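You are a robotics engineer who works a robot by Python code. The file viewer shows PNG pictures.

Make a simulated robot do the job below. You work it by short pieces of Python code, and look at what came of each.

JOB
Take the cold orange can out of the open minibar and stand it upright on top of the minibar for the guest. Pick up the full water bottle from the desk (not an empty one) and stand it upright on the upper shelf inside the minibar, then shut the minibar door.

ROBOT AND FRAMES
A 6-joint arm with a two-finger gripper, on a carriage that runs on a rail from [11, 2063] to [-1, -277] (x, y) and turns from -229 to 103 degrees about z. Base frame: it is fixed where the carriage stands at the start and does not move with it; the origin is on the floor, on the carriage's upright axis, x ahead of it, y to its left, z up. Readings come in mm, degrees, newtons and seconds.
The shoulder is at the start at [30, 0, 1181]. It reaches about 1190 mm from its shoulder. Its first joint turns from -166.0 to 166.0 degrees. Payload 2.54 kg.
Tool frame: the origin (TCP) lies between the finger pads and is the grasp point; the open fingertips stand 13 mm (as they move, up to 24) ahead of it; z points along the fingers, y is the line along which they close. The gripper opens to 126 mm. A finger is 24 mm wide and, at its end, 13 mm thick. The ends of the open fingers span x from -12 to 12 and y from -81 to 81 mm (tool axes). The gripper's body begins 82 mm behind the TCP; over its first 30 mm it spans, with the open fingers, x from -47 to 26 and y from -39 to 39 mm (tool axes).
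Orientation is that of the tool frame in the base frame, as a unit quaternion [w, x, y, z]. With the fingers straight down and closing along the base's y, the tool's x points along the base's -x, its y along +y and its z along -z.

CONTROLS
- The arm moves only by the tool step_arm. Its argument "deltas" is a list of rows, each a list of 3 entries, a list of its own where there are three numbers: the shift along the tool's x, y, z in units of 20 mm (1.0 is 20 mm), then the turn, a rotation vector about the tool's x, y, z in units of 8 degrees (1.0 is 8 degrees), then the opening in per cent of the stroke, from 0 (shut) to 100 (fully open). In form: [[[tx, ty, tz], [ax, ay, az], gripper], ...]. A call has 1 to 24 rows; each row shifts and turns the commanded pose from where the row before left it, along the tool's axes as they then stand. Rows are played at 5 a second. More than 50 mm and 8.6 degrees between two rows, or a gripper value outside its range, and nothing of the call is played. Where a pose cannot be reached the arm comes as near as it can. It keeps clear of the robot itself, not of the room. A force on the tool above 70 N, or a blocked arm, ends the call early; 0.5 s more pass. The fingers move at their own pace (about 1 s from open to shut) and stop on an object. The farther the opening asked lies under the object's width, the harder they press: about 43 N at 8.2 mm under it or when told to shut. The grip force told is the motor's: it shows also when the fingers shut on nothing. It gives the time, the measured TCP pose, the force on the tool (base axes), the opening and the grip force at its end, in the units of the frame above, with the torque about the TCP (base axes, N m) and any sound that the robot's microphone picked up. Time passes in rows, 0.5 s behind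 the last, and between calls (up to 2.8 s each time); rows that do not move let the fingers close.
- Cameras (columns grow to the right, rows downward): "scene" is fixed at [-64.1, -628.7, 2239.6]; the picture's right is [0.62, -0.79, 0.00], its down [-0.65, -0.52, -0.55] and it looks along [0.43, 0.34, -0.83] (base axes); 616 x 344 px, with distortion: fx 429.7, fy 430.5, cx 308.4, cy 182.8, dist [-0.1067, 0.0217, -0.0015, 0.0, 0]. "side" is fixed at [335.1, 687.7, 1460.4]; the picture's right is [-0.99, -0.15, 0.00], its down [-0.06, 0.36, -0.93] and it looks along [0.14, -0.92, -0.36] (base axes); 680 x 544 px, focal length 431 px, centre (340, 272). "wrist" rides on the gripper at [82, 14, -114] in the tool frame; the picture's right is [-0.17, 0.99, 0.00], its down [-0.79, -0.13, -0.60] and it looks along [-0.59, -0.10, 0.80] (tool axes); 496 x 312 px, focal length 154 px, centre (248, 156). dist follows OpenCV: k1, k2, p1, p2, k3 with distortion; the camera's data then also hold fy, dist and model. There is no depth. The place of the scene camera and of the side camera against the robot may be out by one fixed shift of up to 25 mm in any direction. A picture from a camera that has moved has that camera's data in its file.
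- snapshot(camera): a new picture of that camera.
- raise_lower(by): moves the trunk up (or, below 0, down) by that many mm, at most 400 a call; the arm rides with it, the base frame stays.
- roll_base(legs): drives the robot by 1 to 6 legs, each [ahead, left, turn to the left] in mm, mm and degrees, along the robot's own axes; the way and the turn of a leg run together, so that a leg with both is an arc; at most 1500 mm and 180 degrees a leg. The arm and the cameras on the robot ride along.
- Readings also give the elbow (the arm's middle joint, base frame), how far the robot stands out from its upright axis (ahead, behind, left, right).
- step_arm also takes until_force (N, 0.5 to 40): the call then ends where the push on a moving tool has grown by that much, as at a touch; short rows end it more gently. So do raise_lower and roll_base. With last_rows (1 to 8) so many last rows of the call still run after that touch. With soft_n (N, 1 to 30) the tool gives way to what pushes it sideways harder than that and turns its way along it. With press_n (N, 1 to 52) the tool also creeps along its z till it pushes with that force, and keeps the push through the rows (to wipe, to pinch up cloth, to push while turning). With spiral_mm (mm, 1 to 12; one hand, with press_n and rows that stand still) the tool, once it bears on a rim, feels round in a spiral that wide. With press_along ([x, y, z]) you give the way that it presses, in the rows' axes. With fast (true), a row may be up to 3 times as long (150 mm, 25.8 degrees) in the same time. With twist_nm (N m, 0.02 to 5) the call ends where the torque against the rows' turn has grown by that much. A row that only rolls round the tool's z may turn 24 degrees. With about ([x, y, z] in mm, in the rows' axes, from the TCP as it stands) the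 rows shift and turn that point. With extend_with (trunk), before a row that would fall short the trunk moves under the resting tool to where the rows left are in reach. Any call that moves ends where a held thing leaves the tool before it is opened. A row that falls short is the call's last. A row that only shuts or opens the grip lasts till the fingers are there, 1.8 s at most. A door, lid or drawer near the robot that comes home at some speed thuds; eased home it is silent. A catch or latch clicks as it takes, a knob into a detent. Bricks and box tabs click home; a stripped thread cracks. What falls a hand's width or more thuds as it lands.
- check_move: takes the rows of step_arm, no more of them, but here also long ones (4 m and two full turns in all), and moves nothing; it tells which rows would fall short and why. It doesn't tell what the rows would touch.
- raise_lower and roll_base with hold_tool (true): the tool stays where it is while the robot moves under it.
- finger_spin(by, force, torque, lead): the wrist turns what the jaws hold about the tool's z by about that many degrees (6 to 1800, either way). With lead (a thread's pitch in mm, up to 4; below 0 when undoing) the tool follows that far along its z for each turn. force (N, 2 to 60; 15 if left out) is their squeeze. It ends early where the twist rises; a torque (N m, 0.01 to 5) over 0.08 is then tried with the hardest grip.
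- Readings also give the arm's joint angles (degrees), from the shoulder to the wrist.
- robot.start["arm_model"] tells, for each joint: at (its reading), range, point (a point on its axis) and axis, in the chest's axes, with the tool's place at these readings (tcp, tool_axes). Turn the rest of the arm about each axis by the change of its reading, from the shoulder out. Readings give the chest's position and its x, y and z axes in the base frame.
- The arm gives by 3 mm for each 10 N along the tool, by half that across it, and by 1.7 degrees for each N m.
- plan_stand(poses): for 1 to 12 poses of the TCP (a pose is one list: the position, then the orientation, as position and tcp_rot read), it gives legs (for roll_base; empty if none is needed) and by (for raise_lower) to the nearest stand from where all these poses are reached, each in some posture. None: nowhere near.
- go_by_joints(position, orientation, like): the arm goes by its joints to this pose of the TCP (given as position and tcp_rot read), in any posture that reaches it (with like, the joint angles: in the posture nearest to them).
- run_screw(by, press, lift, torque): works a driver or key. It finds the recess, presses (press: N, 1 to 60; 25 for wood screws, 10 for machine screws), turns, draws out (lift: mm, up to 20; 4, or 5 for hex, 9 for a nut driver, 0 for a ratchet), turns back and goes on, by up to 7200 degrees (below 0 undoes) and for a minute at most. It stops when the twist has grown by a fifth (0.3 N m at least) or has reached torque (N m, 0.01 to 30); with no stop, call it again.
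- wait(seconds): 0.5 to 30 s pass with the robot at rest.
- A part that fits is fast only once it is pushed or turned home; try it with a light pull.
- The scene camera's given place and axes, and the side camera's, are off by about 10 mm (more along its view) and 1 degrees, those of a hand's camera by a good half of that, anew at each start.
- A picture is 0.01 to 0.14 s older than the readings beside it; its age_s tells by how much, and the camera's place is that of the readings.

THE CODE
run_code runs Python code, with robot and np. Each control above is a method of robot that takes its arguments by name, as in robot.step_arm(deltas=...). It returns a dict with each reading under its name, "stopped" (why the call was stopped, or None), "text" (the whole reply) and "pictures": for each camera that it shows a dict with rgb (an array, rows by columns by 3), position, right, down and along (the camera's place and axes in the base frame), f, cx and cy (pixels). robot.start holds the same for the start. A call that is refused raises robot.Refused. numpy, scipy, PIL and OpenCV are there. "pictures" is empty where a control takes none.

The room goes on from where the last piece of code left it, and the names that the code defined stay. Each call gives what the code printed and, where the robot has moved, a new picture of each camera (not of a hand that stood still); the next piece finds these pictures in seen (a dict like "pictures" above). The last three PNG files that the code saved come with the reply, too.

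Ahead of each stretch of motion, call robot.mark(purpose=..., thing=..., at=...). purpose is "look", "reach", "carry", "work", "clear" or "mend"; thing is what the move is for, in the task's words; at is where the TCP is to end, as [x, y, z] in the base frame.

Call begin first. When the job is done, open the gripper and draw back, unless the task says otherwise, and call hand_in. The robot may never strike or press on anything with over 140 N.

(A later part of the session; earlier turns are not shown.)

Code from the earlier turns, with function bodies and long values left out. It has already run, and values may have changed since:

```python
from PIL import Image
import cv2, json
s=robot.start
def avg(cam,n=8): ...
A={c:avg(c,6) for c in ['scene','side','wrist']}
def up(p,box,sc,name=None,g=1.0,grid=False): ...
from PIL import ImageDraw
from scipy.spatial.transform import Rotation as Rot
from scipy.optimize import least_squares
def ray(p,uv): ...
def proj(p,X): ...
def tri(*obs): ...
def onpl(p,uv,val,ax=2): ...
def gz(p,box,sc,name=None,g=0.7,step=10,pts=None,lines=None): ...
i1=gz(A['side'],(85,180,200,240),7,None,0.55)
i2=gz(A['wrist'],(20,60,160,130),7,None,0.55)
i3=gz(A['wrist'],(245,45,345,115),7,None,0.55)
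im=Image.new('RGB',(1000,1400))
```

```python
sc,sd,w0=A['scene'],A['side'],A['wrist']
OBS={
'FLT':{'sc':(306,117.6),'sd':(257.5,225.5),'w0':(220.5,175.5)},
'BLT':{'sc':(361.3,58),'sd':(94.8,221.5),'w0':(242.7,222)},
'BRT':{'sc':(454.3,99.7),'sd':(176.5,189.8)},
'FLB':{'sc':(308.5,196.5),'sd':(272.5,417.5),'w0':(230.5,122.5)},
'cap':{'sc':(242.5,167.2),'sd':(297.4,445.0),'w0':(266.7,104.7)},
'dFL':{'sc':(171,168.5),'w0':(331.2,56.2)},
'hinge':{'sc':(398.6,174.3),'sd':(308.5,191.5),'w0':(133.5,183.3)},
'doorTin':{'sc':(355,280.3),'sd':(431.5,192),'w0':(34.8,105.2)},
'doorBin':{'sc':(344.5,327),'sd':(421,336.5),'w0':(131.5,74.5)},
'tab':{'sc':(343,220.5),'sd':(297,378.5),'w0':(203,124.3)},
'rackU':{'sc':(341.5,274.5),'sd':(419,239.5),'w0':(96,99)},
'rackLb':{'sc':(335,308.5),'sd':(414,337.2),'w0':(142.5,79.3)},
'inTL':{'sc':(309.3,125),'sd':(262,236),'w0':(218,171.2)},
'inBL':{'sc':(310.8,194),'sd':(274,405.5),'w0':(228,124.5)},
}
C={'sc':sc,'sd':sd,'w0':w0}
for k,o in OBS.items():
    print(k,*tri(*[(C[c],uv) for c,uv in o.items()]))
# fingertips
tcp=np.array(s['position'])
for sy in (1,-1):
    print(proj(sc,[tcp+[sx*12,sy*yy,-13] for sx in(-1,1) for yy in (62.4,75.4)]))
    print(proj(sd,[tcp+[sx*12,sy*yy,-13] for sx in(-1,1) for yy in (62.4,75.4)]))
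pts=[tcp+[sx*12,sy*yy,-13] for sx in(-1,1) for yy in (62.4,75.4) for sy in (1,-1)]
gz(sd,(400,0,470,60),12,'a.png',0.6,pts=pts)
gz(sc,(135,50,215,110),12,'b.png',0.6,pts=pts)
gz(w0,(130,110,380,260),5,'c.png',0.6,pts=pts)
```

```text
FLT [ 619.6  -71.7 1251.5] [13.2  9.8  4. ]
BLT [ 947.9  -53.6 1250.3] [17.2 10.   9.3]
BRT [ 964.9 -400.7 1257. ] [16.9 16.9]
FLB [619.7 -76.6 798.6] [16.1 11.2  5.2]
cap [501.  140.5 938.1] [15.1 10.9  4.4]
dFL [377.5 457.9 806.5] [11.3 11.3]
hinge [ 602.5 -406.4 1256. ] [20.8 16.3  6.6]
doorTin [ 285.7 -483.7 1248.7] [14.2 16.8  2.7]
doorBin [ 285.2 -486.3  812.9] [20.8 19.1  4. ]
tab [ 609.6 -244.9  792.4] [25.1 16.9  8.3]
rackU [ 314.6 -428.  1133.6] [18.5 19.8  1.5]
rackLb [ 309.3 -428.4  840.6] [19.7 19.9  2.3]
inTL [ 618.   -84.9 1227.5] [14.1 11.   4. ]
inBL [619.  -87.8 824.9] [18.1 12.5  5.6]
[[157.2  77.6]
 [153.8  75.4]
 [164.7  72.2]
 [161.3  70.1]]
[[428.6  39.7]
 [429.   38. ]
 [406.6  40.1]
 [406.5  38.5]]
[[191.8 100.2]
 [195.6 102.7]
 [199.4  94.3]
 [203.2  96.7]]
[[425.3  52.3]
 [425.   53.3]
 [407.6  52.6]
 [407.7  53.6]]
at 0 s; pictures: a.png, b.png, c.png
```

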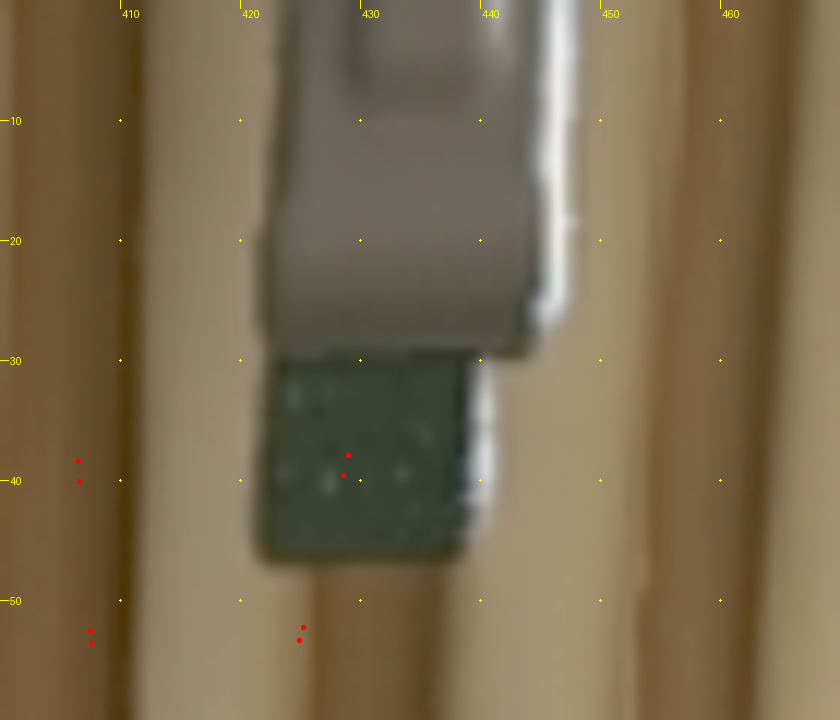

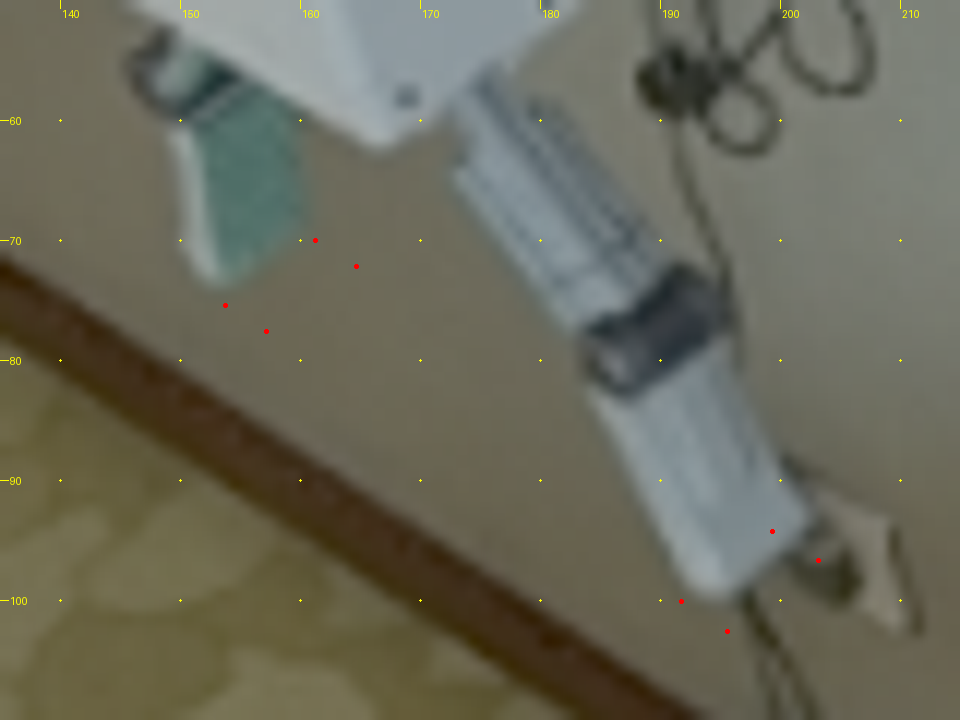

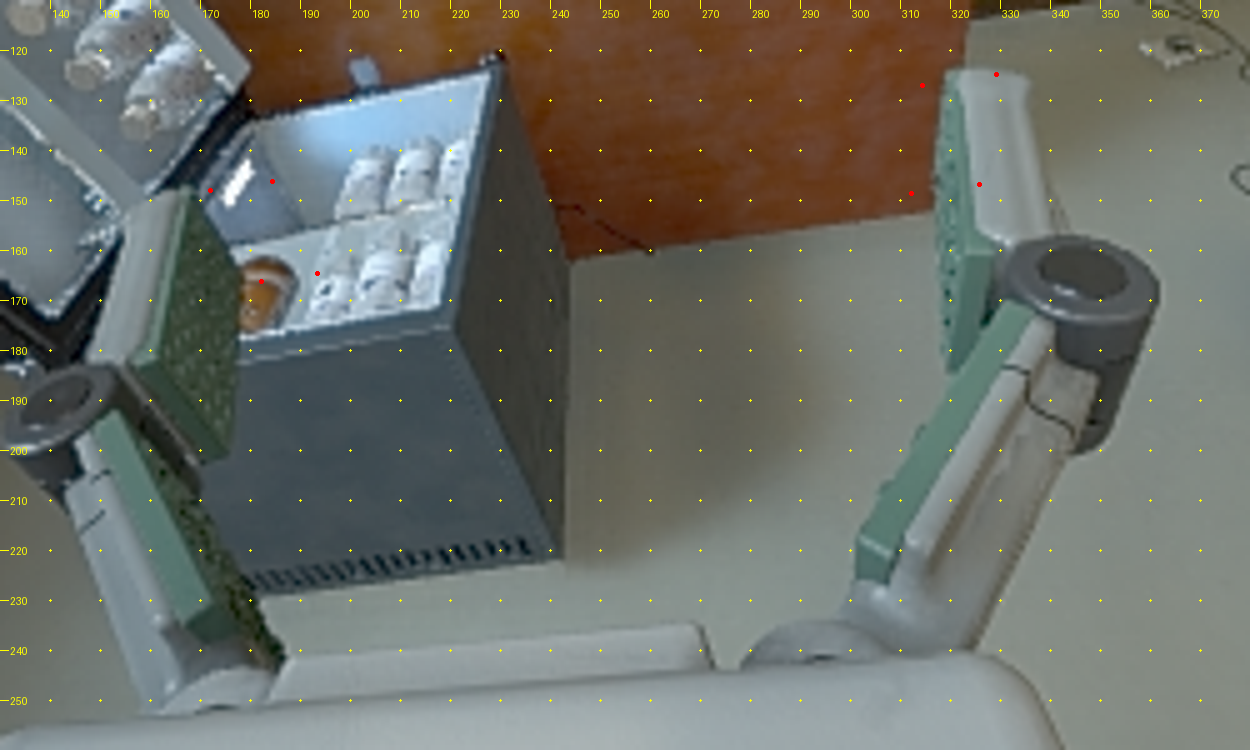

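```python
A2={c:avg(c,16) for c in ['scene','side']}
f=A2['scene']['fl']
lin=(f/255)**2.2
def rb(box,sc_=14):
    a=f[box[1]:box[3],box[0]:box[2]]
    d=a[...,0]-a[...,2]
    return d
np.set_printoptions(linewidth=250,precision=0)
print(rb((234,170,260,200)).astype(int))
print(rb((462,220,496,250)).astype(int))
print(rb((450,198,480,226)).astype(int))
np.set_printoptions(precision=1)
a=A2['side']['fl'][432:540,272:326]
a=(a-a.min())/(140-a.min())*255
Image.fromarray(a.clip(0,255).astype(np.uint8)).resize((54*12,108*12),Image.LANCZOS).save('a.png')
b=A2['side']['fl'][432:540,272:326,2]
b=(b-b.min())/(110-b.min())*255
Image.fromarray(b.clip(0,255).astype(np.uint8)).resize((54*12,108*12),Image.LANCZOS).save('b.png')
a=A2['scene']['fl'][186:252,446:500]
a=(a-20)/(160-20)*255
Image.fromarray(a.clip(0,255).astype(np.uint8)).resize((54*18,66*18),Image.LANCZOS).save('c.png')
```

```text
[[ 57  55  49  34  12  -7 -18 -22 -25 -29 -35 -39 -37 -26  -8  10  27  38  45  47  48  48  49  49  49  49]
 [ 58  56  50  35  13  -6 -19 -26 -30 -34 -39 -43 -44 -39 -24  -5  14  31  41  46  48  49  50  50  50  50]
 [ 58  56  47  32  11  -6 -19 -28 -33 -38 -43 -49 -52 -49 -38 -20   0  21  37  45  48  50  51  51  51  51]
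 [ 59  55  44  27   8  -7 -20 -31 -39 -44 -49 -54 -57 -55 -48 -34 -14  10  31  43  48  49  50  51  51  51]
 [ 59  54  41  23   5 -10 -26 -39 -47 -51 -54 -57 -59 -57 -53 -43 -26   0  24  41  47  49  50  50  50  51]
 [ 60  53  40  20   1 -15 -32 -45 -52 -54 -55 -57 -59 -58 -55 -49 -34  -9  17  37  46  49  50  50  50  50]
 [ 60  54  39  17  -3 -23 -39 -50 -55 -56 -56 -57 -58 -57 -56 -51 -38 -16  10  33  45  49  50  50  49  49]
 [ 60  54  39  15 -10 -29 -43 -52 -56 -57 -57 -56 -56 -55 -54 -49 -39 -21   4  28  43  49  50  50  50  49]
 [ 60  55  40  15 -11 -32 -44 -51 -54 -55 -54 -52 -51 -50 -49 -45 -38 -25  -4  20  40  49  51  51  50  50]
 [ 60  56  43  20  -7 -28 -40 -47 -50 -49 -45 -41 -39 -38 -38 -37 -37 -31 -15  10  34  48  52  52  52  52]
 [ 60  57  47  26   0 -21 -34 -40 -41 -37 -30 -24 -22 -23 -25 -30 -38 -41 -29  -2  26  45  51  52  53  52]
 [ 61  58  51  32   7 -15 -28 -31 -29 -24 -18 -14 -14 -15 -19 -28 -43 -51 -42 -14  18  41  50  52  53  52]
 [ 61  60  54  38  12 -11 -23 -24 -21 -18 -16 -15 -15 -16 -21 -34 -51 -59 -49 -22  11  36  48  52  53  51]
 [ 62  60  56  41  15 -11 -24 -24 -20 -18 -20 -21 -21 -22 -28 -42 -59 -63 -52 -26   5  33  47  52  52  51]
 [ 61  60  56  43  16 -12 -29 -30 -25 -24 -28 -32 -32 -32 -37 -50 -62 -63 -52 -30   0  29  46  52  52  50]
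 [ 60  60  56  44  19 -12 -33 -39 -36 -35 -40 -45 -45 -43 -45 -53 -59 -59 -51 -33  -4  25  44  51  52  50]
 [ 59  58  56  47  25  -6 -33 -45 -46 -47 -51 -53 -51 -46 -44 -46 -44 -54 -50 -34  -6  22  43  51  52  50]
 [ 57  57  56  50  33   2 -27 -46 -52 -53 -53 -52 -46 -39 -35 -37 -42 -50 -47 -31  -4  23  42  50  51  49]
 [ 55  55  56  52  40  14 -17 -41 -52 -54 -52 -46 -38 -29 -26 -30 -39 -44 -39 -22   1  25  42  49  50  48]
 [ 53  54  55  54  46  26  -3 -30 -45 -51 -49 -42 -32 -26 -25 -29 -35 -36 -27 -10   9  28  42  48  49  47]
 [ 53  54  55  55  50  36  12 -13 -32 -42 -44 -38 -30 -26 -27 -29 -28 -23 -13   0  16  31  43  48  49  47]
 [ 54  54  55  55  52  44  26   4 -14 -25 -30 -28 -24 -22 -23 -22 -17  -9  -1   8  20  34  45  49  49  47]
 [ 54  54  55  55  53  48  36  19   3  -7 -12 -12 -10  -9 -10  -9  -5   0   6  14  26  38  47  50  50  48]
 [ 55  55  55  55  54  51  43  30  17   7   2   1   1   3   2   2   3   7  13  22  33  44  50  52  51  50]
 [ 56  56  56  56  55  53  49  40  29  20  14  10   9  11  10  10  12  17  25  33  42  49  52  53  53  52]
 [ 57  57  57  56  56  55  52  48  42  35  28  22  18  17  18  19  24  31  39  44  49  52  54  54  54  54]
 [ 58  58  58  57  57  56  55  53  50  46  41  34  29  28  28  32  37  44  49  51  53  53  54  55  55  55]
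 [ 58  58  58  58  57  57  56  55  54  51  48  44  41  39  41  44  48  52  54  54  53  53  53  54  55  55]
 [ 58  58  58  58  58  57  57  56  55  53  51  49  47  47  49  51  54  55  55  54  53  52  52  53  54  54]
 [ 58  57  57  57  57  57  57  57  56  54  52  51  50  49  51  54  55  56  56  54  53  52  52  52  53  53]]
[[-24 -24 -19 ...   0   0   1]
 [-15 -13  -6 ...   0   0   1]
 [ -7  -3   3 ...   0   0   0]
 ...
 [ 35  35  34 ...  29  28  28]
 [ 36  35  34 ...  29  28  28]
 [ 36  36  35 ...  29  29  29]]
[[  2   0   0  -1  -2  -2  -3  -3  -4  -5 -10 -16 -21 -23 -23 -21 -18 -15 -13 -13 -12 -13 -13 -12 -10  -5  -1   1   1   1]
 [  8   4   1   0   0  -1  -2  -2  -4  -7 -15 -23 -29 -30 -29 -27 -24 -20 -17 -15 -15 -15 -15 -14 -10  -4   0   1   2   2]
 [ 16  11   7   3   1   0  -1  -1  -3  -9 -19 -30 -36 -37 -36 -34 -32 -28 -23 -20 -18 -18 -17 -15 -11  -5   0   2   2   2]
 [ 24  19  14   9   5   2   0   0  -4 -12 -23 -35 -41 -43 -43 -41 -38 -35 -31 -27 -24 -21 -20 -17 -12  -6  -1   2   2   2]
 [ 28  25  22  17  12   8   4   0  -5 -14 -26 -37 -43 -45 -45 -44 -43 -40 -37 -33 -29 -26 -24 -20 -14  -7  -1   2   2   3]
 [ 29  28  26  24  20  15   8   1  -6 -15 -28 -37 -43 -45 -45 -45 -44 -43 -40 -37 -33 -29 -25 -21 -14  -7   0   2   3   3]
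 [ 29  29  28  27  24  19  11   1  -7 -17 -27 -36 -41 -43 -44 -44 -44 -42 -41 -38 -34 -29 -25 -20 -13  -6   0   2   3   3]
 [ 29  29  29  28  25  20  10   0  -8 -17 -26 -33 -38 -40 -42 -42 -42 -41 -40 -38 -34 -28 -23 -18 -12  -5   0   2   2   2]
 [ 29  29  28  27  24  16   6  -2  -9 -16 -23 -28 -32 -34 -37 -39 -40 -39 -38 -36 -32 -27 -21 -16 -10  -4   0   1   2   2]
 [ 28  28  28  26  20  11   0  -6 -12 -17 -21 -24 -26 -28 -31 -33 -35 -36 -36 -34 -30 -24 -19 -13  -7  -3   0   1   1   2]
 [ 28  27  27  24  16   5  -6 -14 -19 -22 -23 -23 -24 -25 -26 -27 -30 -32 -33 -31 -27 -22 -17 -11  -5  -2   0   0   1   1]
 [ 27  27  25  21  11  -1 -14 -22 -28 -29 -28 -26 -24 -25 -25 -25 -27 -30 -31 -29 -25 -21 -15  -9  -3  -1   0   0   0   0]
 [ 27  26  23  16   4  -8 -20 -29 -34 -36 -34 -30 -27 -26 -27 -28 -30 -32 -31 -28 -25 -20 -14  -7  -2   0   0   0   0   0]
 [ 27  25  20  10  -2 -15 -24 -31 -35 -39 -39 -36 -32 -32 -34 -37 -40 -40 -37 -32 -26 -20 -12  -5  -1   0   0   0   0   0]
 [ 26  23  16   5  -7 -18 -25 -28 -32 -37 -41 -41 -41 -41 -43 -46 -50 -50 -46 -37 -28 -17  -7   0   0   0   0   0   0   0]
 [ 25  21  13   1  -9 -19 -24 -24 -25 -30 -38 -44 -48 -49 -51 -53 -56 -56 -52 -41 -26  -9   2   7   5   3   1   0   0   0]
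 [ 24  19  11   1  -8 -17 -23 -21 -20 -23 -32 -42 -50 -53 -55 -56 -57 -57 -51 -37 -17   1  13  16  13   9   5   2   1   0]
 [ 23  19  11   2  -5 -15 -22 -23 -21 -22 -30 -41 -50 -55 -57 -57 -57 -54 -44 -27  -5  12  21  23  21  17  12   7   4   1]
 [ 24  19  12   3  -3 -11 -20 -26 -27 -28 -34 -44 -52 -56 -57 -57 -55 -48 -33 -13   7  20  26  27  26  24  20  15   9   4]
 [ 24  20  12   3  -2  -8 -16 -24 -30 -34 -40 -47 -53 -56 -56 -53 -48 -37 -19   0  16  25  28  28  28  27  25  20  14   7]
 [ 23  20  12   3  -1  -5 -11 -18 -25 -32 -38 -44 -49 -51 -49 -44 -35 -21  -3  12  23  27  28  29  28  27  25  20  12   5]
 [ 24  20  14   5   0  -4  -8 -12 -17 -22 -27 -33 -38 -39 -36 -28 -17  -2  11  21  26  28  28  29  28  25  20  12   4  -2]
 [ 25  22  17   9   1  -3  -6  -9 -11 -14 -17 -21 -24 -24 -19 -10   0  12  21  26  28  28  28  28  25  19  10   0  -7 -11]
 [ 26  24  21  15   7   1  -2  -4  -7  -9 -12 -14 -15 -13  -6   3  14  22  26  28  29  29  28  26  21  11   0 -10 -16 -18]
 [ 27  26  25  21  16  11   7   4   0  -4  -8  -9  -7  -3   3  13  22  27  29  29  29  29  28  24  15   2 -11 -20 -24 -24]
 [ 29  28  27  26  23  21  19  16  10   4   1   0   2   7  14  21  26  28  29  29  29  29  26  19   7  -7 -21 -29 -32 -32]
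 [ 30  30  29  28  28  27  26  25  21  17  13  13  15  18  22  26  28  29  29  29  29  28  24  14   0 -15 -28 -36 -39 -39]
 [ 31  30  30  30  30  30  30  29  28  25  24  23  24  26  27  28  29  29  29  29  28  26  20   8  -5 -20 -32 -39 -42 -43]]
at 0 s; pictures: a.png, b.png, c.png
```

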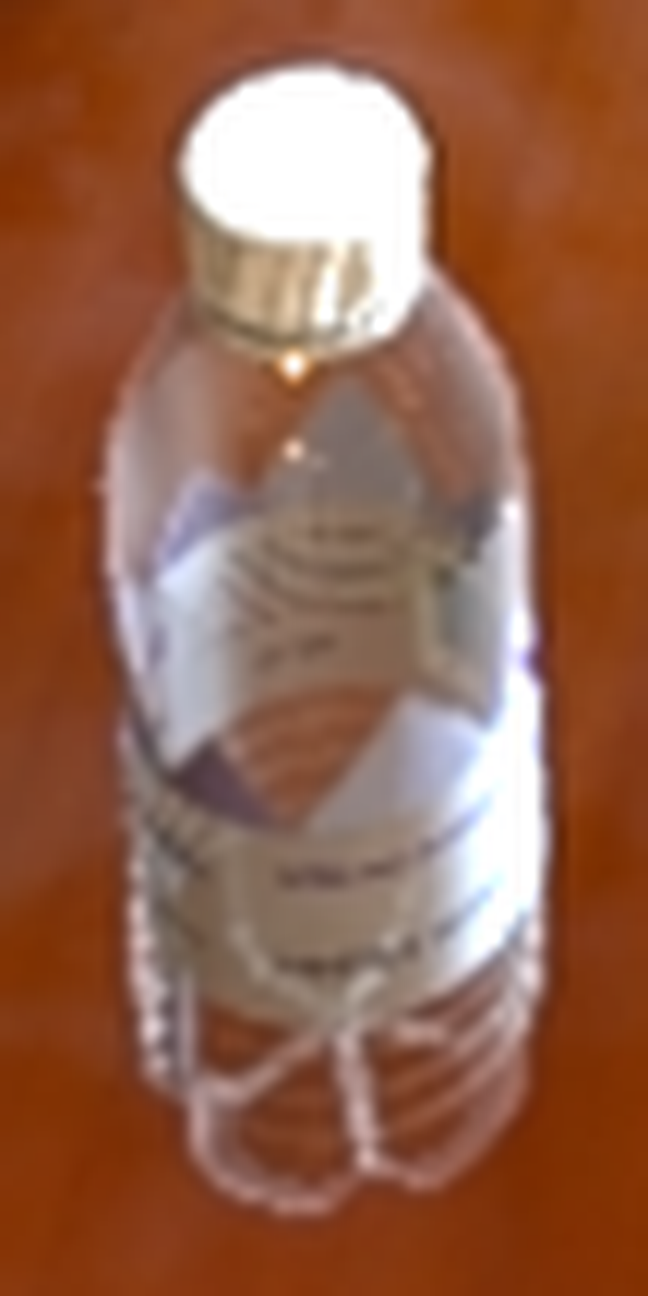

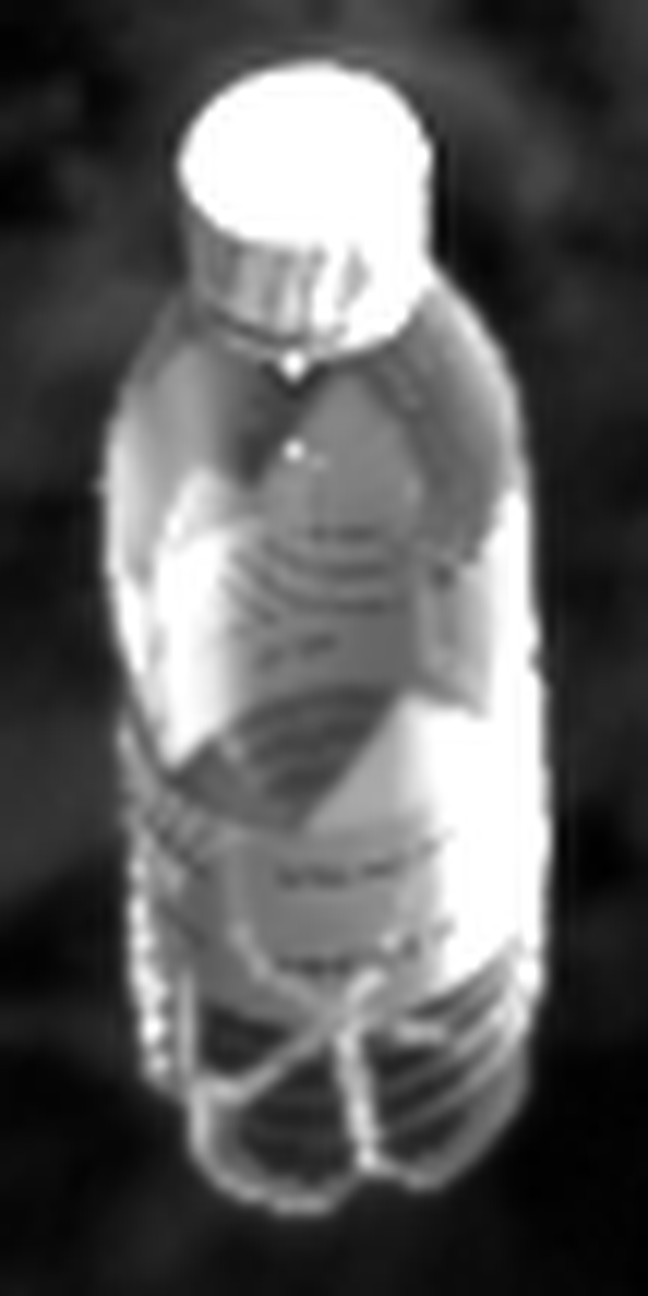

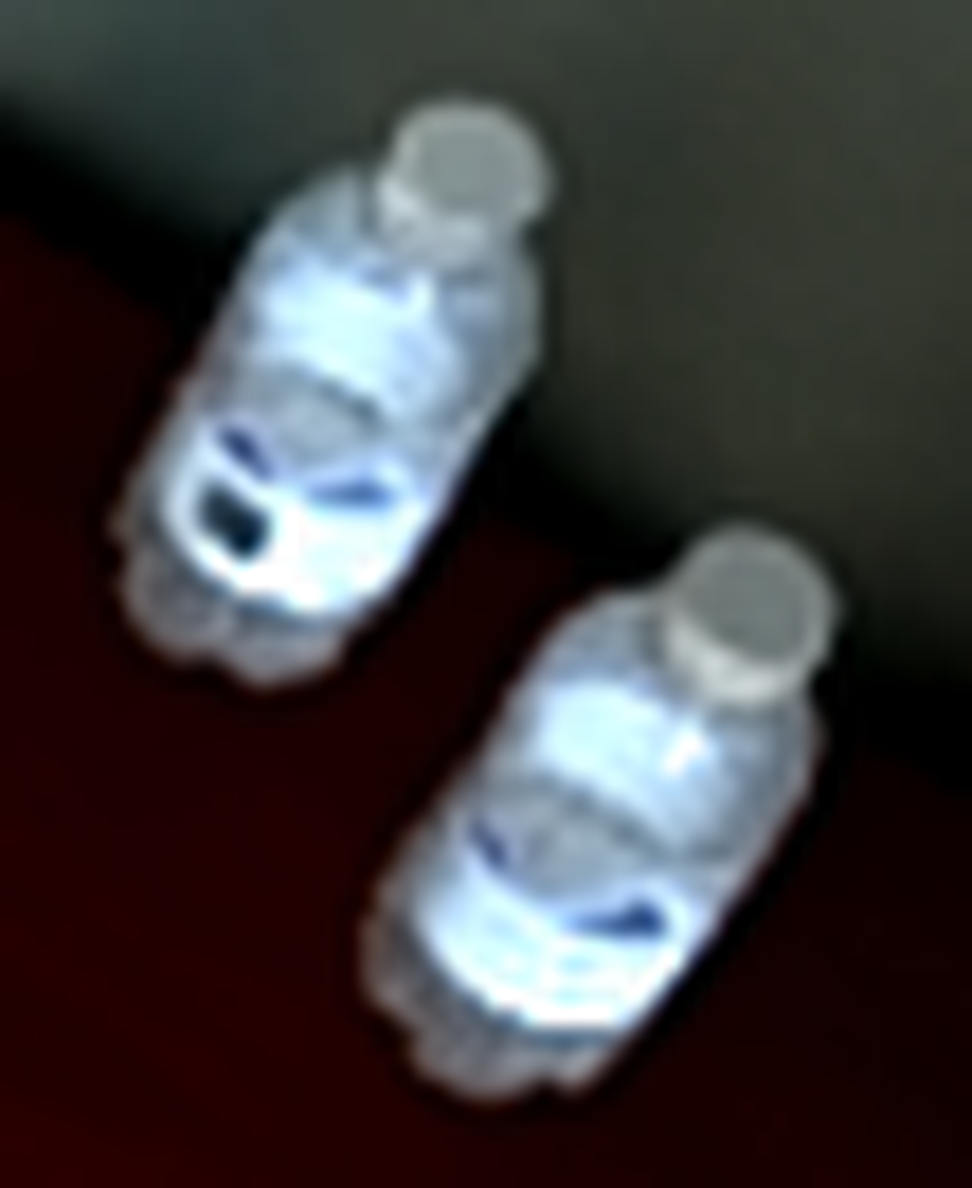

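```python
def q2R(q): return Rot.from_quat([q[1],q[2],q[3],q[0]]).as_matrix()
def R2q(R):
    q=Rot.from_matrix(R).as_quat(); return [float(q[3]),float(q[0]),float(q[1]),float(q[2])]
def adj(p,v):
    # v: shift (cam axes, mm), rot (cam axes, deg)
    B=np.array([p['right'],p['down'],p['along']]).T
    U,_,Vt=np.linalg.svd(B); B=U@Vt
    B2=B@Rot.from_rotvec(np.radians(v[3:6])).as_matrix()
    q=dict(p); q['position']=np.array(p['position'])+B@v[:3]; q['right'],q['down'],q['along']=B2.T
    return q
def FR(g):
    c,s_=np.cos(np.radians(g[3])),np.sin(np.radians(g[3]))
    return lambda a,b,z: np.array([g[0]+c*a+s_*b, g[1]+s_*a-c*b, g[2]+z])   # a depth, b to the right, z from top
KNOWN=[('sc',tcp+[-12,68,-13],(153.5,73.7)),('sc',tcp+[12,68,-13],(161.2,68.3)),('sc',tcp+[-12,-81,-13],(195.3,100.2)),('sc',tcp+[12,-81,-13],(203,94)),
('sd',tcp+[12,-68,-13],(421.3,46.5)),('sd',tcp+[-12,-68,-13],(439,46.5)),('sd',tcp+[12,68,-13],(422,29.8)),('sd',tcp+[-12,68,-13],(444.5,29.8)),
('w0',tcp+[-12,68,-13],(319.3,124.3)),('w0',tcp+[-12,-68,-13],(168,147)),('w0',tcp+[12,-68,-13],(178.7,165.5)),('w0',tcp+[12,68,-13],(316.8,146))]
C={'sc':sc,'sd':sd,'w0':w0}
def ba(verbose=True,wsig=4):
    free=[k for k in OBS if k not in('FLT','BLT','BRT','FLB','FRT')]
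    def cams(x): return {c:adj(C[c],x[0:6] if c.startswith('sc') else x[6:12] if c.startswith('sd') else x[12:18]) for c in C}
    def pts(x):
        g=x[18:25]; F=FR(g)
        P={'FLT':F(0,0,0),'BLT':F(g[4],0,0),'BRT':F(g[4],g[5],0),'FLB':F(0,0,-g[6]),'FRT':F(0,g[5],0)}
        for i,k in enumerate(free): P[k]=x[25+3*i:28+3*i]
        return P
    def res(x):
        K=cams(x);P=pts(x);r=[]
        for k,o in OBS.items():
            for c,uv in o.items(): r+=list((proj(K[c],P[k])-uv)/0.6)
        for c,X,uv in KNOWN: r+=list((proj(K[c],X)-uv)/(wsig if c[0]=='w' else 1.0))
        r+=list(x[0:6]/[15,15,20,1,1,1])+list(x[6:12]/[15,15,20,1,1,1])+list(x[12:18]/[5,5,7,.6,.6,.6])
        r+=list((P['doorTin']-P['doorBin'])[:2]/3)
        return np.array(r)
    x0=np.r_[np.zeros(18),620,-72,1252,3,330,345,453,np.concatenate([tri(*[(C[c],uv) for c,uv in OBS[k].items()])[0] for k in free])]
    o=least_squares(res,x0,loss='soft_l1',f_scale=1.5)
    sg=np.sqrt(np.diag(np.linalg.inv(o.jac.T@o.jac)))
    K=cams(o.x);P=pts(o.x)
    if verbose:
        print('cost',o.cost); print(o.x[:6],o.x[6:12],o.x[12:18]); print('fridge',o.x[18:25],sg[18:25])
        for k in OBS: print(k,P[k],{c:(proj(K[c],P[k])-uv).round(1).tolist() for c,uv in OBS[k].items()})
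        print([(c,(proj(K[c],X)-uv).round(1).tolist()) for c,X,uv in KNOWN])
    return o.x,K,P
X,K,P=ba()
```

```text
cost 17.06945492057622
[11.5  9.8 14.2  0.  -0.7  0.7] [-7.1  6.6  8.9  0.2 -1.  -0. ] [ 4.2 -1.3  6.9 -0.8  0.1  0.4]
fridge [ 629.7  -68.8 1242.8    3.2  329.   345.   445.8] [4.2 3.7 4.2 0.4 4.5 4.8 6.2]
FLT [ 629.7  -68.8 1242.8] {'sc': [0.1, -0.2], 'sd': [0.4, 0.0], 'w0': [-0.2, -0.1]}
BLT [ 958.1  -50.2 1242.8] {'sc': [0.0, 0.1], 'sd': [0.1, 0.0], 'w0': [-0.2, 0.0]}
BRT [ 977.6 -394.6 1242.8] {'sc': [0.2, -0.4], 'sd': [-0.0, 0.2]}
FLB [629.7 -68.8 797. ] {'sc': [0.0, -1.5], 'sd': [-0.0, 0.3], 'w0': [0.0, -0.0]}
cap [509.  145.4 933.9] {'sc': [-0.0, 0.2], 'sd': [-0.2, -0.1], 'w0': [0.1, -0.5]}
dFL [391.  484.6 769.6] {'sc': [-0.1, 0.1], 'w0': [-0.0, 0.1]}
hinge [ 614.1 -405.2 1246.1] {'sc': [-0.5, 1.0], 'sd': [-0.4, -0.0], 'w0': [-0.1, 1.0]}
doorTin [ 296.2 -482.5 1238.4] {'sc': [0.3, -0.5], 'sd': [0.6, 0.1], 'w0': [0.1, -0.0]}
doorBin [ 297.1 -481.   805.3] {'sc': [0.4, 0.1], 'sd': [0.6, -0.1], 'w0': [0.5, 0.1]}
tab [ 620.  -239.4  786.1] {'sc': [-0.6, 1.0], 'sd': [-0.4, -0.2], 'w0': [0.0, 0.4]}
rackU [ 325.6 -425.8 1123.6] {'sc': [-0.5, 0.4], 'sd': [-0.8, -0.1], 'w0': [-0.1, -0.0]}
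rackLb [ 320.6 -423.   833.2] {'sc': [0.2, -0.1], 'sd': [-0.1, -0.1], 'w0': [0.1, -0.5]}
inTL [ 628.   -81.7 1218.6] {'sc': [-0.1, -0.1], 'sd': [-0.1, 0.0], 'w0': [-0.3, -0.2]}
inBL [628.6 -82.1 820.3] {'sc': [0.2, -0.3], 'sd': [0.1, 0.1], 'w0': [-0.1, -0.1]}
[('sc', [0.3, 0.1]), ('sc', [0.2, -0.0]), ('sc', [0.2, -0.1]), ('sc', [0.1, 0.0]), ('sd', [-0.0, -0.0]), ('sd', [0.2, -0.5]), ('sd', [-0.1, 0.6]), ('sd', [0.2, -0.2]), ('w0', [0.0, -0.9]), ('w0', [2.9, -0.6]), ('w0', [3.0, -0.1]), ('w0', [-0.2, 0.4])]
at 0 s; pictures: none, as the robot has not moved
```

```python
g=X[18:25]; F=FR(g)
def toF(p):
    c,s_=np.cos(np.radians(g[3])),np.sin(np.radians(g[3])); d=np.array(p)-g[:3]
    return np.array([c*d[0]+s_*d[1], s_*d[0]-c*d[1], p[2]])
def Fz(a,b,z): return FR(g)(a,b,z-g[2])
def rayF(p,uv):
    o,d=ray(p,uv); a=toF(o); return a,toF(o+d)-a
def onF(p,uv,val,ax):
    o,d=rayF(p,uv); return o+d*(val-o[ax])/d[ax]
for k in P: print(k,toF(P[k]))
for z in (1020,1030,1040,1050):
    print(z,[onF(K[c],uv,z,2) for c,uv in [('sc',(320,155.5)),('sc',(373,186)),('w0',(176.5,159.3)),('w0',(200,154.5)),('sd',(281.5,276.3)),('sd',(267.5,300.5))]])
gz(A2['scene'],(310,125,400,210),13,'a.png',1.0,step=5)
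gz(A2['side'],(255,228,305,310),14,'b.png',0.6,step=5)
gz(w0,(170,135,230,185),18,'c.png',1.0,step=5)
```

```text
FLT [   0.     0.  1242.8]
BLT [ 329.     0.  1242.8]
BRT [ 329.   345.  1242.8]
FLB [  0.   0. 797.]
FRT [   0.   345.  1242.8]
cap [-108.4 -220.6  933.9]
dFL [-207.1 -565.9  769.6]
hinge [ -34.5  335.  1246.1]
doorTin [-356.2  394.2 1238.4]
doorBin [-355.3  392.8  805.3]
tab [-19.3 169.8 786.1]
rackU [-323.7  339.2 1123.6]
rackLb [-328.5  336.2  833.2]
inTL [  -2.4   12.8 1218.6]
inBL [ -1.8  13.2 820.3]
1020 [array([  44.1,   22.9, 1020. ]), array([  37.9,  240.9, 1020. ]), array([  38. ,  285.1, 1020. ]), array([  37. ,  153.6, 1020. ]), array([  40.2,  301. , 1020. ]), array([  35.9,  143.5, 1020. ])]
1030 [array([  37.7,   27.1, 1030. ]), array([  31.7,  243.3, 1030. ]), array([  31.6,  277.6, 1030. ]), array([  30.6,  148.2, 1030. ]), array([  33.6,  276.2, 1030. ]), array([  29.5,  122.4, 1030. ])]
1040 [array([  31.4,   31.3, 1040. ]), array([  25.4,  245.7, 1040. ]), array([  25.2,  270.1, 1040. ]), array([  24.2,  142.8, 1040. ]), array([  27. ,  251.5, 1040. ]), array([  23. ,  101.3, 1040. ])]
1050 [array([  25.1,   35.5, 1050. ]), array([  19.1,  248.1, 1050. ]), array([  18.7,  262.6, 1050. ]), array([  17.8,  137.4, 1050. ]), array([  20.4,  226.7, 1050. ]), array([  16.5,   80.2, 1050. ])]
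at 0 s; pictures: a.png, b.png, c.png
```

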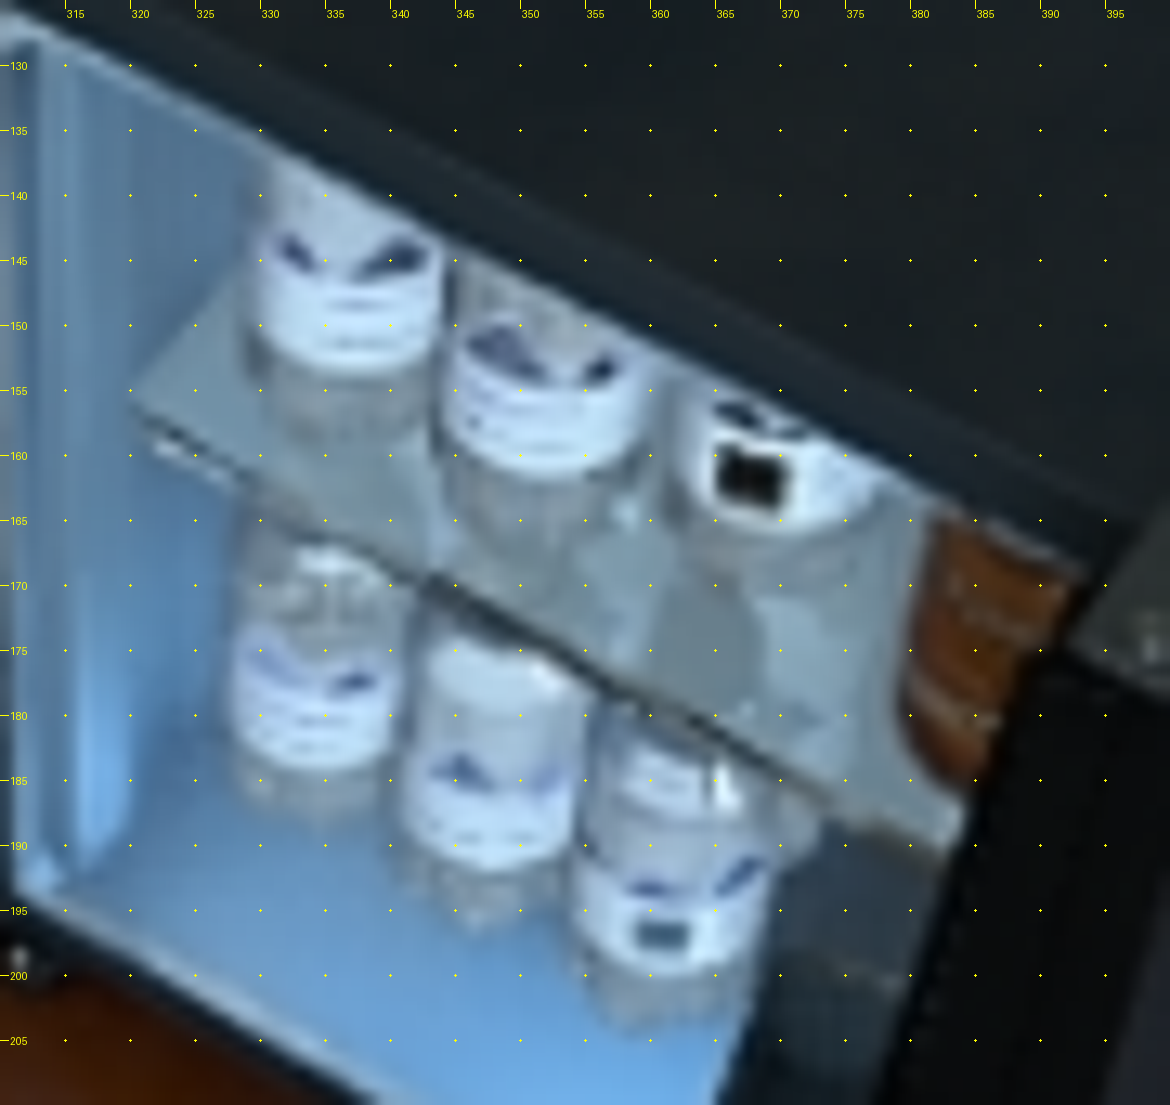

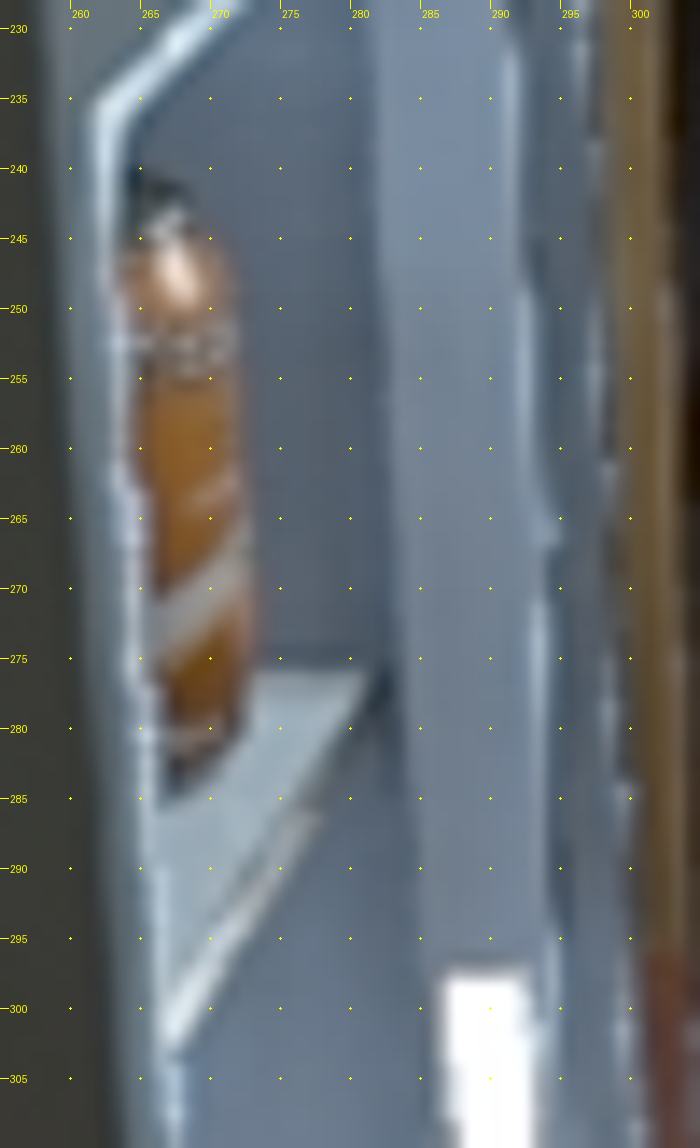

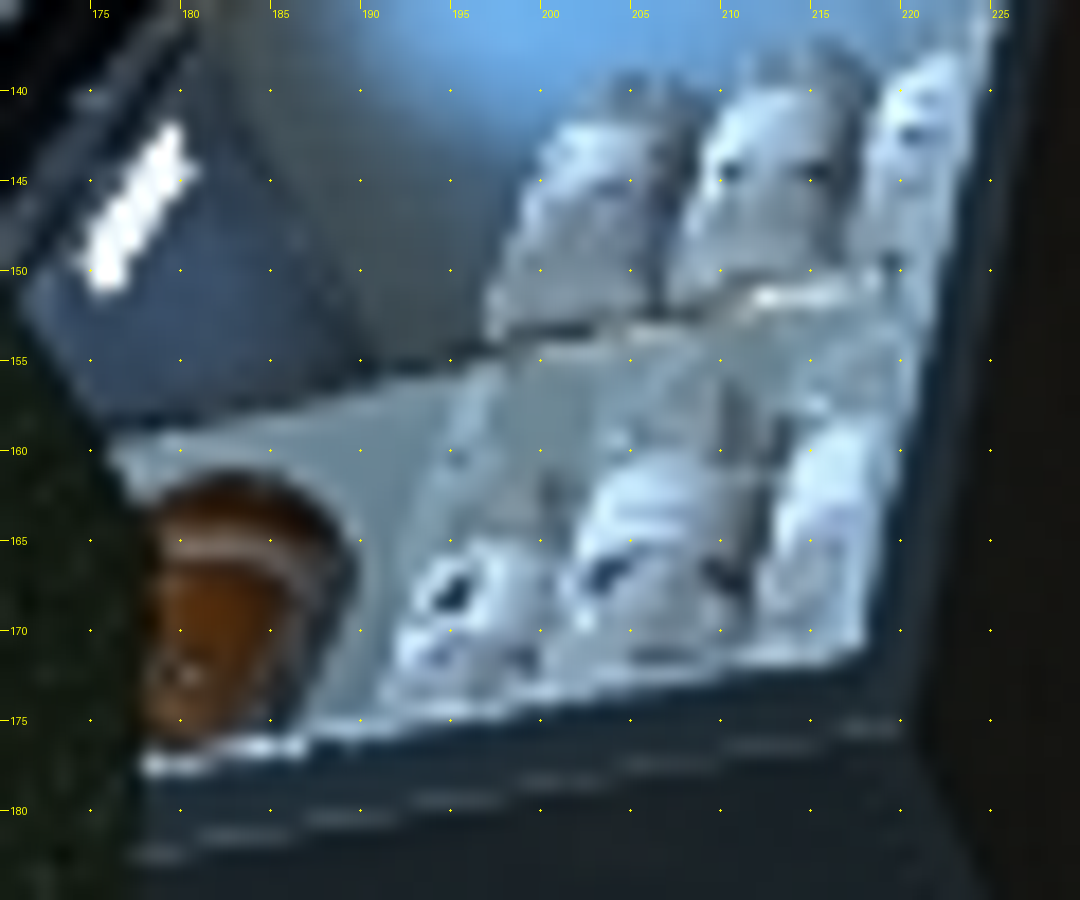

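```python
def circ(c,r,z,n=40):
    t=np.linspace(0,2*np.pi,n); return np.c_[c[0]+r*np.cos(t),c[1]+r*np.sin(t),np.full(n,z)]
ZS=1012
def canL(c,z0,r=33,h=115): return [circ(c,r-7,z0),circ(c,r,z0+8),circ(c,r,z0+h-14),circ(c,r-6,z0+h)]
def botL(c,z0,r=29,h=160): return [circ(c,r-6,z0),circ(c,r,z0+12),circ(c,r,z0+48),circ(c,r,z0+110),circ(c,15.5,z0+h)]
L=canL(Fz(92,264,0),ZS)+botL(Fz(110,188,0),ZS)+botL(Fz(92,120,0),ZS)+botL(Fz(92,56,0),ZS)
L.append(np.array([Fz(200,21,ZS),Fz(46,21,ZS),Fz(46,324,ZS),Fz(200,324,ZS)]))
def withimg(k,p): q=dict(k); q['fl']=p.get('fl',p['rgb'].astype(float)); return q
i1=gz(K['sc'],(310,125,410,210),9,None,1.0,lines=L)
i2=gz(K['sd'],(240,228,305,310),9,None,0.6,lines=L)
i3=gz(K['w0'],(160,135,230,195),12,'b.png',1.0,lines=L)
def side_by(ims,name):
    im=Image.new('RGB',(sum(i.width for i in ims),max(i.height for i in ims))); x=0
    for i in ims: im.paste(i,(x,0)); x+=i.width
    im.save(name)
side_by([i1,i2],'a.png')
L=botL(P['cap'],772,h=162)
side_by([gz(K['sd'],(265,425,335,544),8,None,0.7,lines=L),gz(K['sc'],(225,155,270,205),14,None,0.8,lines=L)],'c.png')
print([onpl(K['sc'],uv,772) for uv in [(171,168.5),(262,89.7),(514.5,239),(465,340)]])
print([onpl(K['sc'],uv,934) for uv in [(472,195.5),(487.8,219.5)]])
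```

```text
[array([390.8, 482.4, 772. ]), array([971.8, 482.8, 772. ]), array([ 960.9, -800.5,  772. ]), array([ 510.6, -822.1,  772. ])]
[array([ 915.4, -587.3,  934. ]), array([ 860.4, -675.6,  934. ])]
at 0 s; pictures: b.png, a.png, c.png
```

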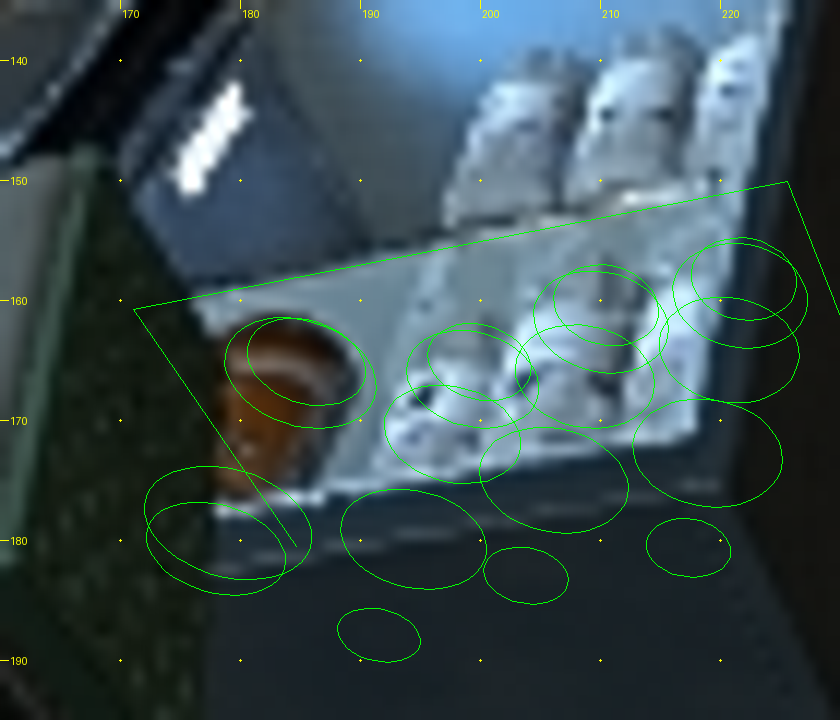

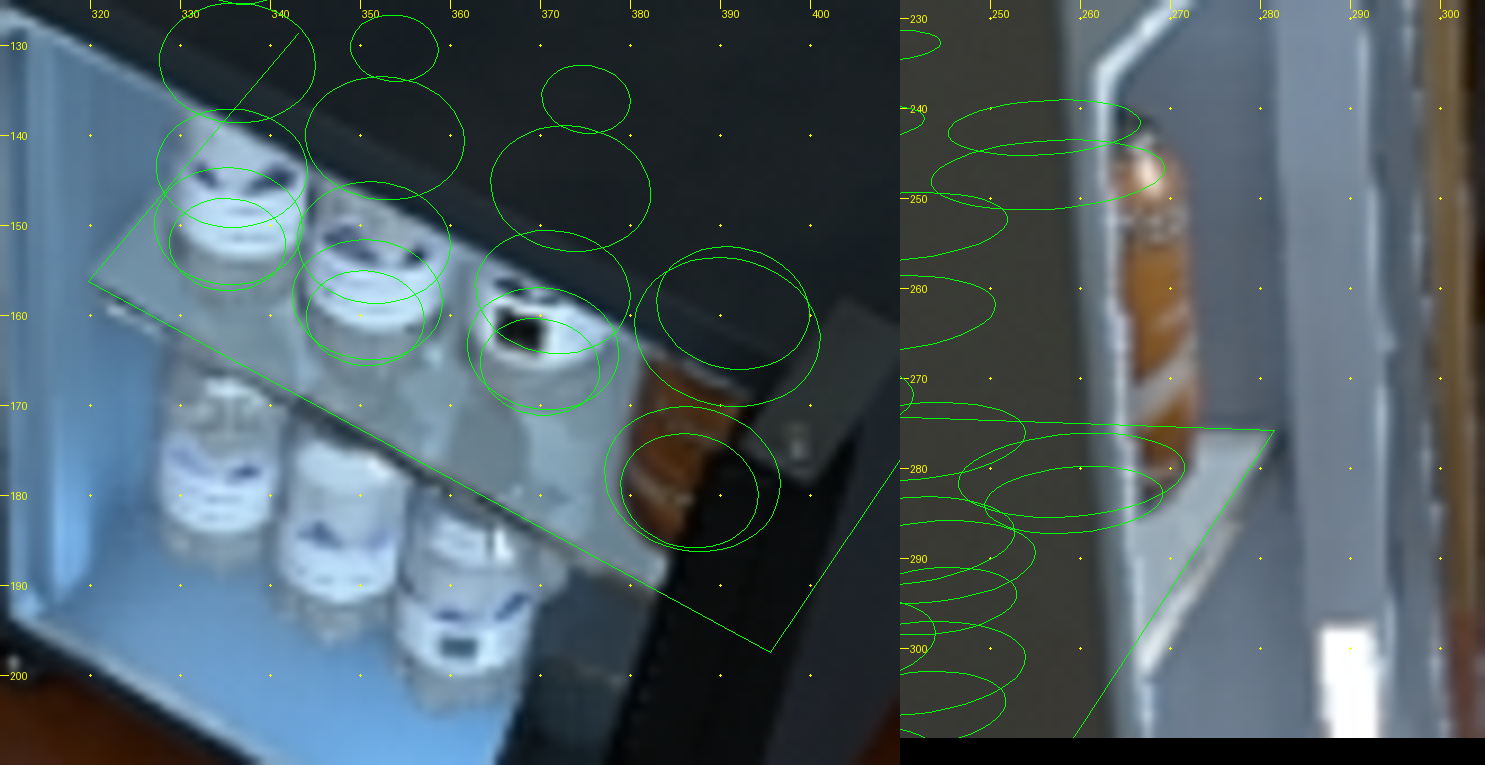

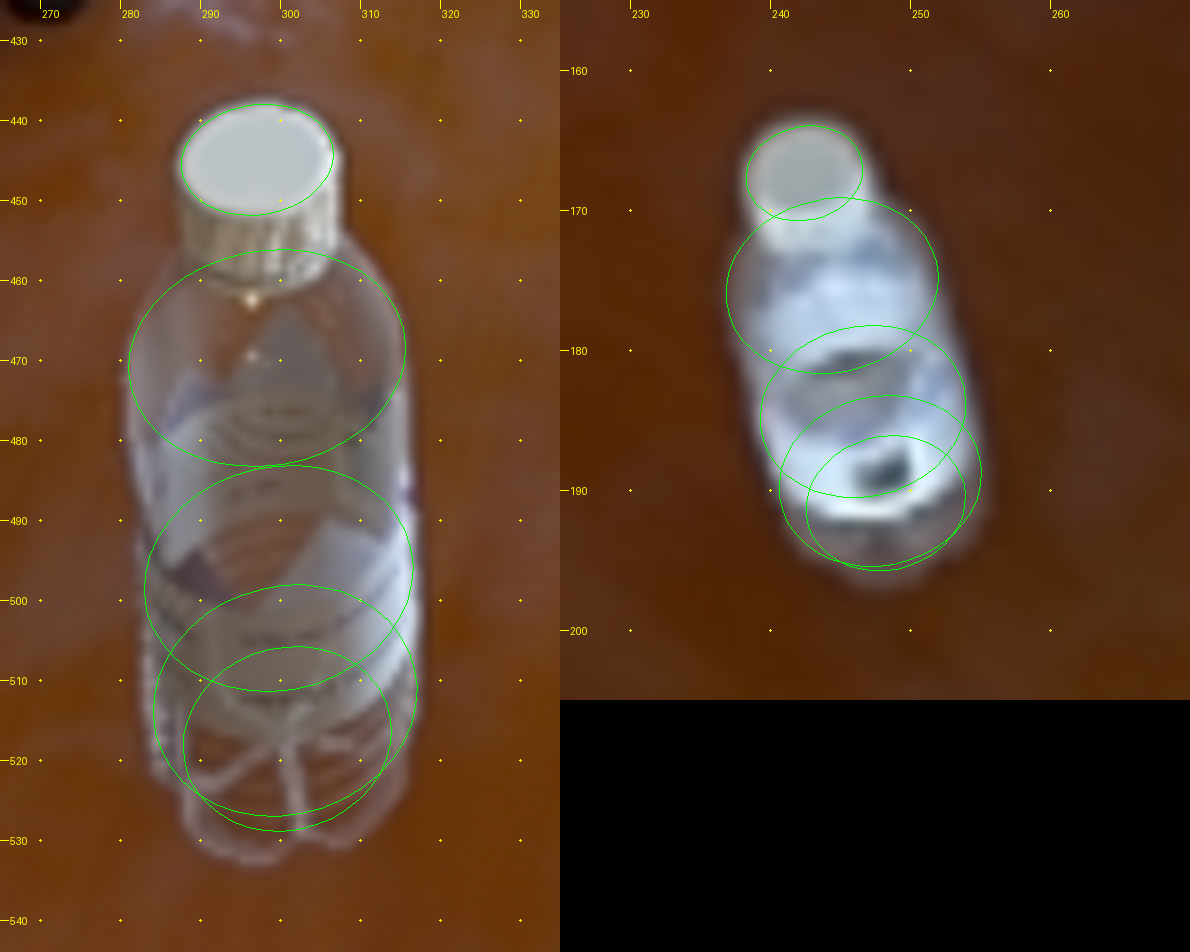

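```python
for nm,c,uv,z in [('rack top hinge','sd',(320.5,243.7),1123.6),('rack top free','sd',(419,239.5),1123.6),('rack top w','w0',(153.5,153),1123.6),('rack top sc','sc',(373,187),1123.6),
   ('low rack hinge b','sd',(322.5,343),833),('low rack w','w0',(180.3,123.3),833)]:
    print(nm,onF(K[c],uv,z,2))
x_,e=tri((K['sd'],(320.5,257)),(K['w0'],(159.5,149))); print('rack bottom',toF(x_),e)
x_,e=tri((K['sd'],(334.8,281)),(K['w0'],(157.7,135))); print('door bottle cap',toF(x_),e)
x_,e=tri((K['sd'],(289.8,309)),(K['w0'],(177.6,146.6))); print('lamp',toF(x_),e)
for uv in [(271,335),(285,335.5),(286,337),(297,337.5),(300.5,337)]: print(uv,onF(K['sd'],uv,823,2))
R0=q2R(s['tcp_rot'])
def toT(p): return R0.T@(p-tcp)
for nm,uv in [('kn R c',(346,165)),('kn R out',(361.5,167)),('kn R in',(329.5,166)),('kn L c',(141.5,190)),('kn L out',(130,196)),('kn L in',(153.5,185)),('tipR out',(335.5,127)),('baseR out',(339.5,157)),('padR base in',(322,160)),('padR tip in',(319.3,124.3)),('pivR',(293,241)),('pivL',(174,251))]:
    print(nm,toT(onpl(K['w0'],uv,tcp[0]-12,0)))
gz(A2['scene'],(60,0,220,110),8,'a.png',0.6,pts=None)
L=[np.array([tcp+R0@np.array([x,y,z]) for x,y in [(-47,-39),(26,-39),(26,39),(-47,39),(-47,-39)]]) for z in(-82,-112)]+[circ(tcp,35,tcp[2]+171),circ(tcp,35,tcp[2]+236)]
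gz(K['sc'],(60,0,220,110),8,'b.png',0.6,pts=[K['w0']['position'],tcp],lines=L)
```

```text
rack top hinge [ -73.4  277.1 1123.6]
rack top free [-325.8  338.5 1123.6]
rack top w [ -81.8  284.3 1123.6]
rack top sc [ -30.3  267.6 1123.6]
low rack hinge b [-72.7 276.8 833. ]
low rack w [-76. 273. 833.]
rack bottom [ -73.3  280.  1085.9] [1.3 1.3]
door bottle cap [-106.9  306.7 1009.1] [1.6 1.6]
lamp [ 23.2 310.8 916.7] [1.2 1.2]
(271, 335) [ 88.2 323.6 823. ]
(285, 335.5) [ 46.4 324.9 823. ]
(286, 337) [ 41.4 316.6 823. ]
(297, 337.5) [  8.8 317.  823. ]
(300.5, 337) [ -0.8 320.9 823. ]
kn R c [ 12.   63.8 -40.6]
kn R out [ 12.   70.6 -43.7]
kn R in [ 12.   54.8 -39.7]
kn L c [ 12.  -67.1 -39.7]
kn L out [ 12.  -72.8 -43.9]
kn L in [ 12.  -60.1 -36.4]
tipR out [12.  77.1  3.2]
baseR out [ 12.   63.6 -33. ]
padR base in [ 12.   52.8 -33.6]
padR tip in [12.  67.5 11.5]
pivR [ 12.   24.  -79.9]
pivL [ 12.  -27.7 -80. ]
at 0 s; pictures: a.png, b.png
```

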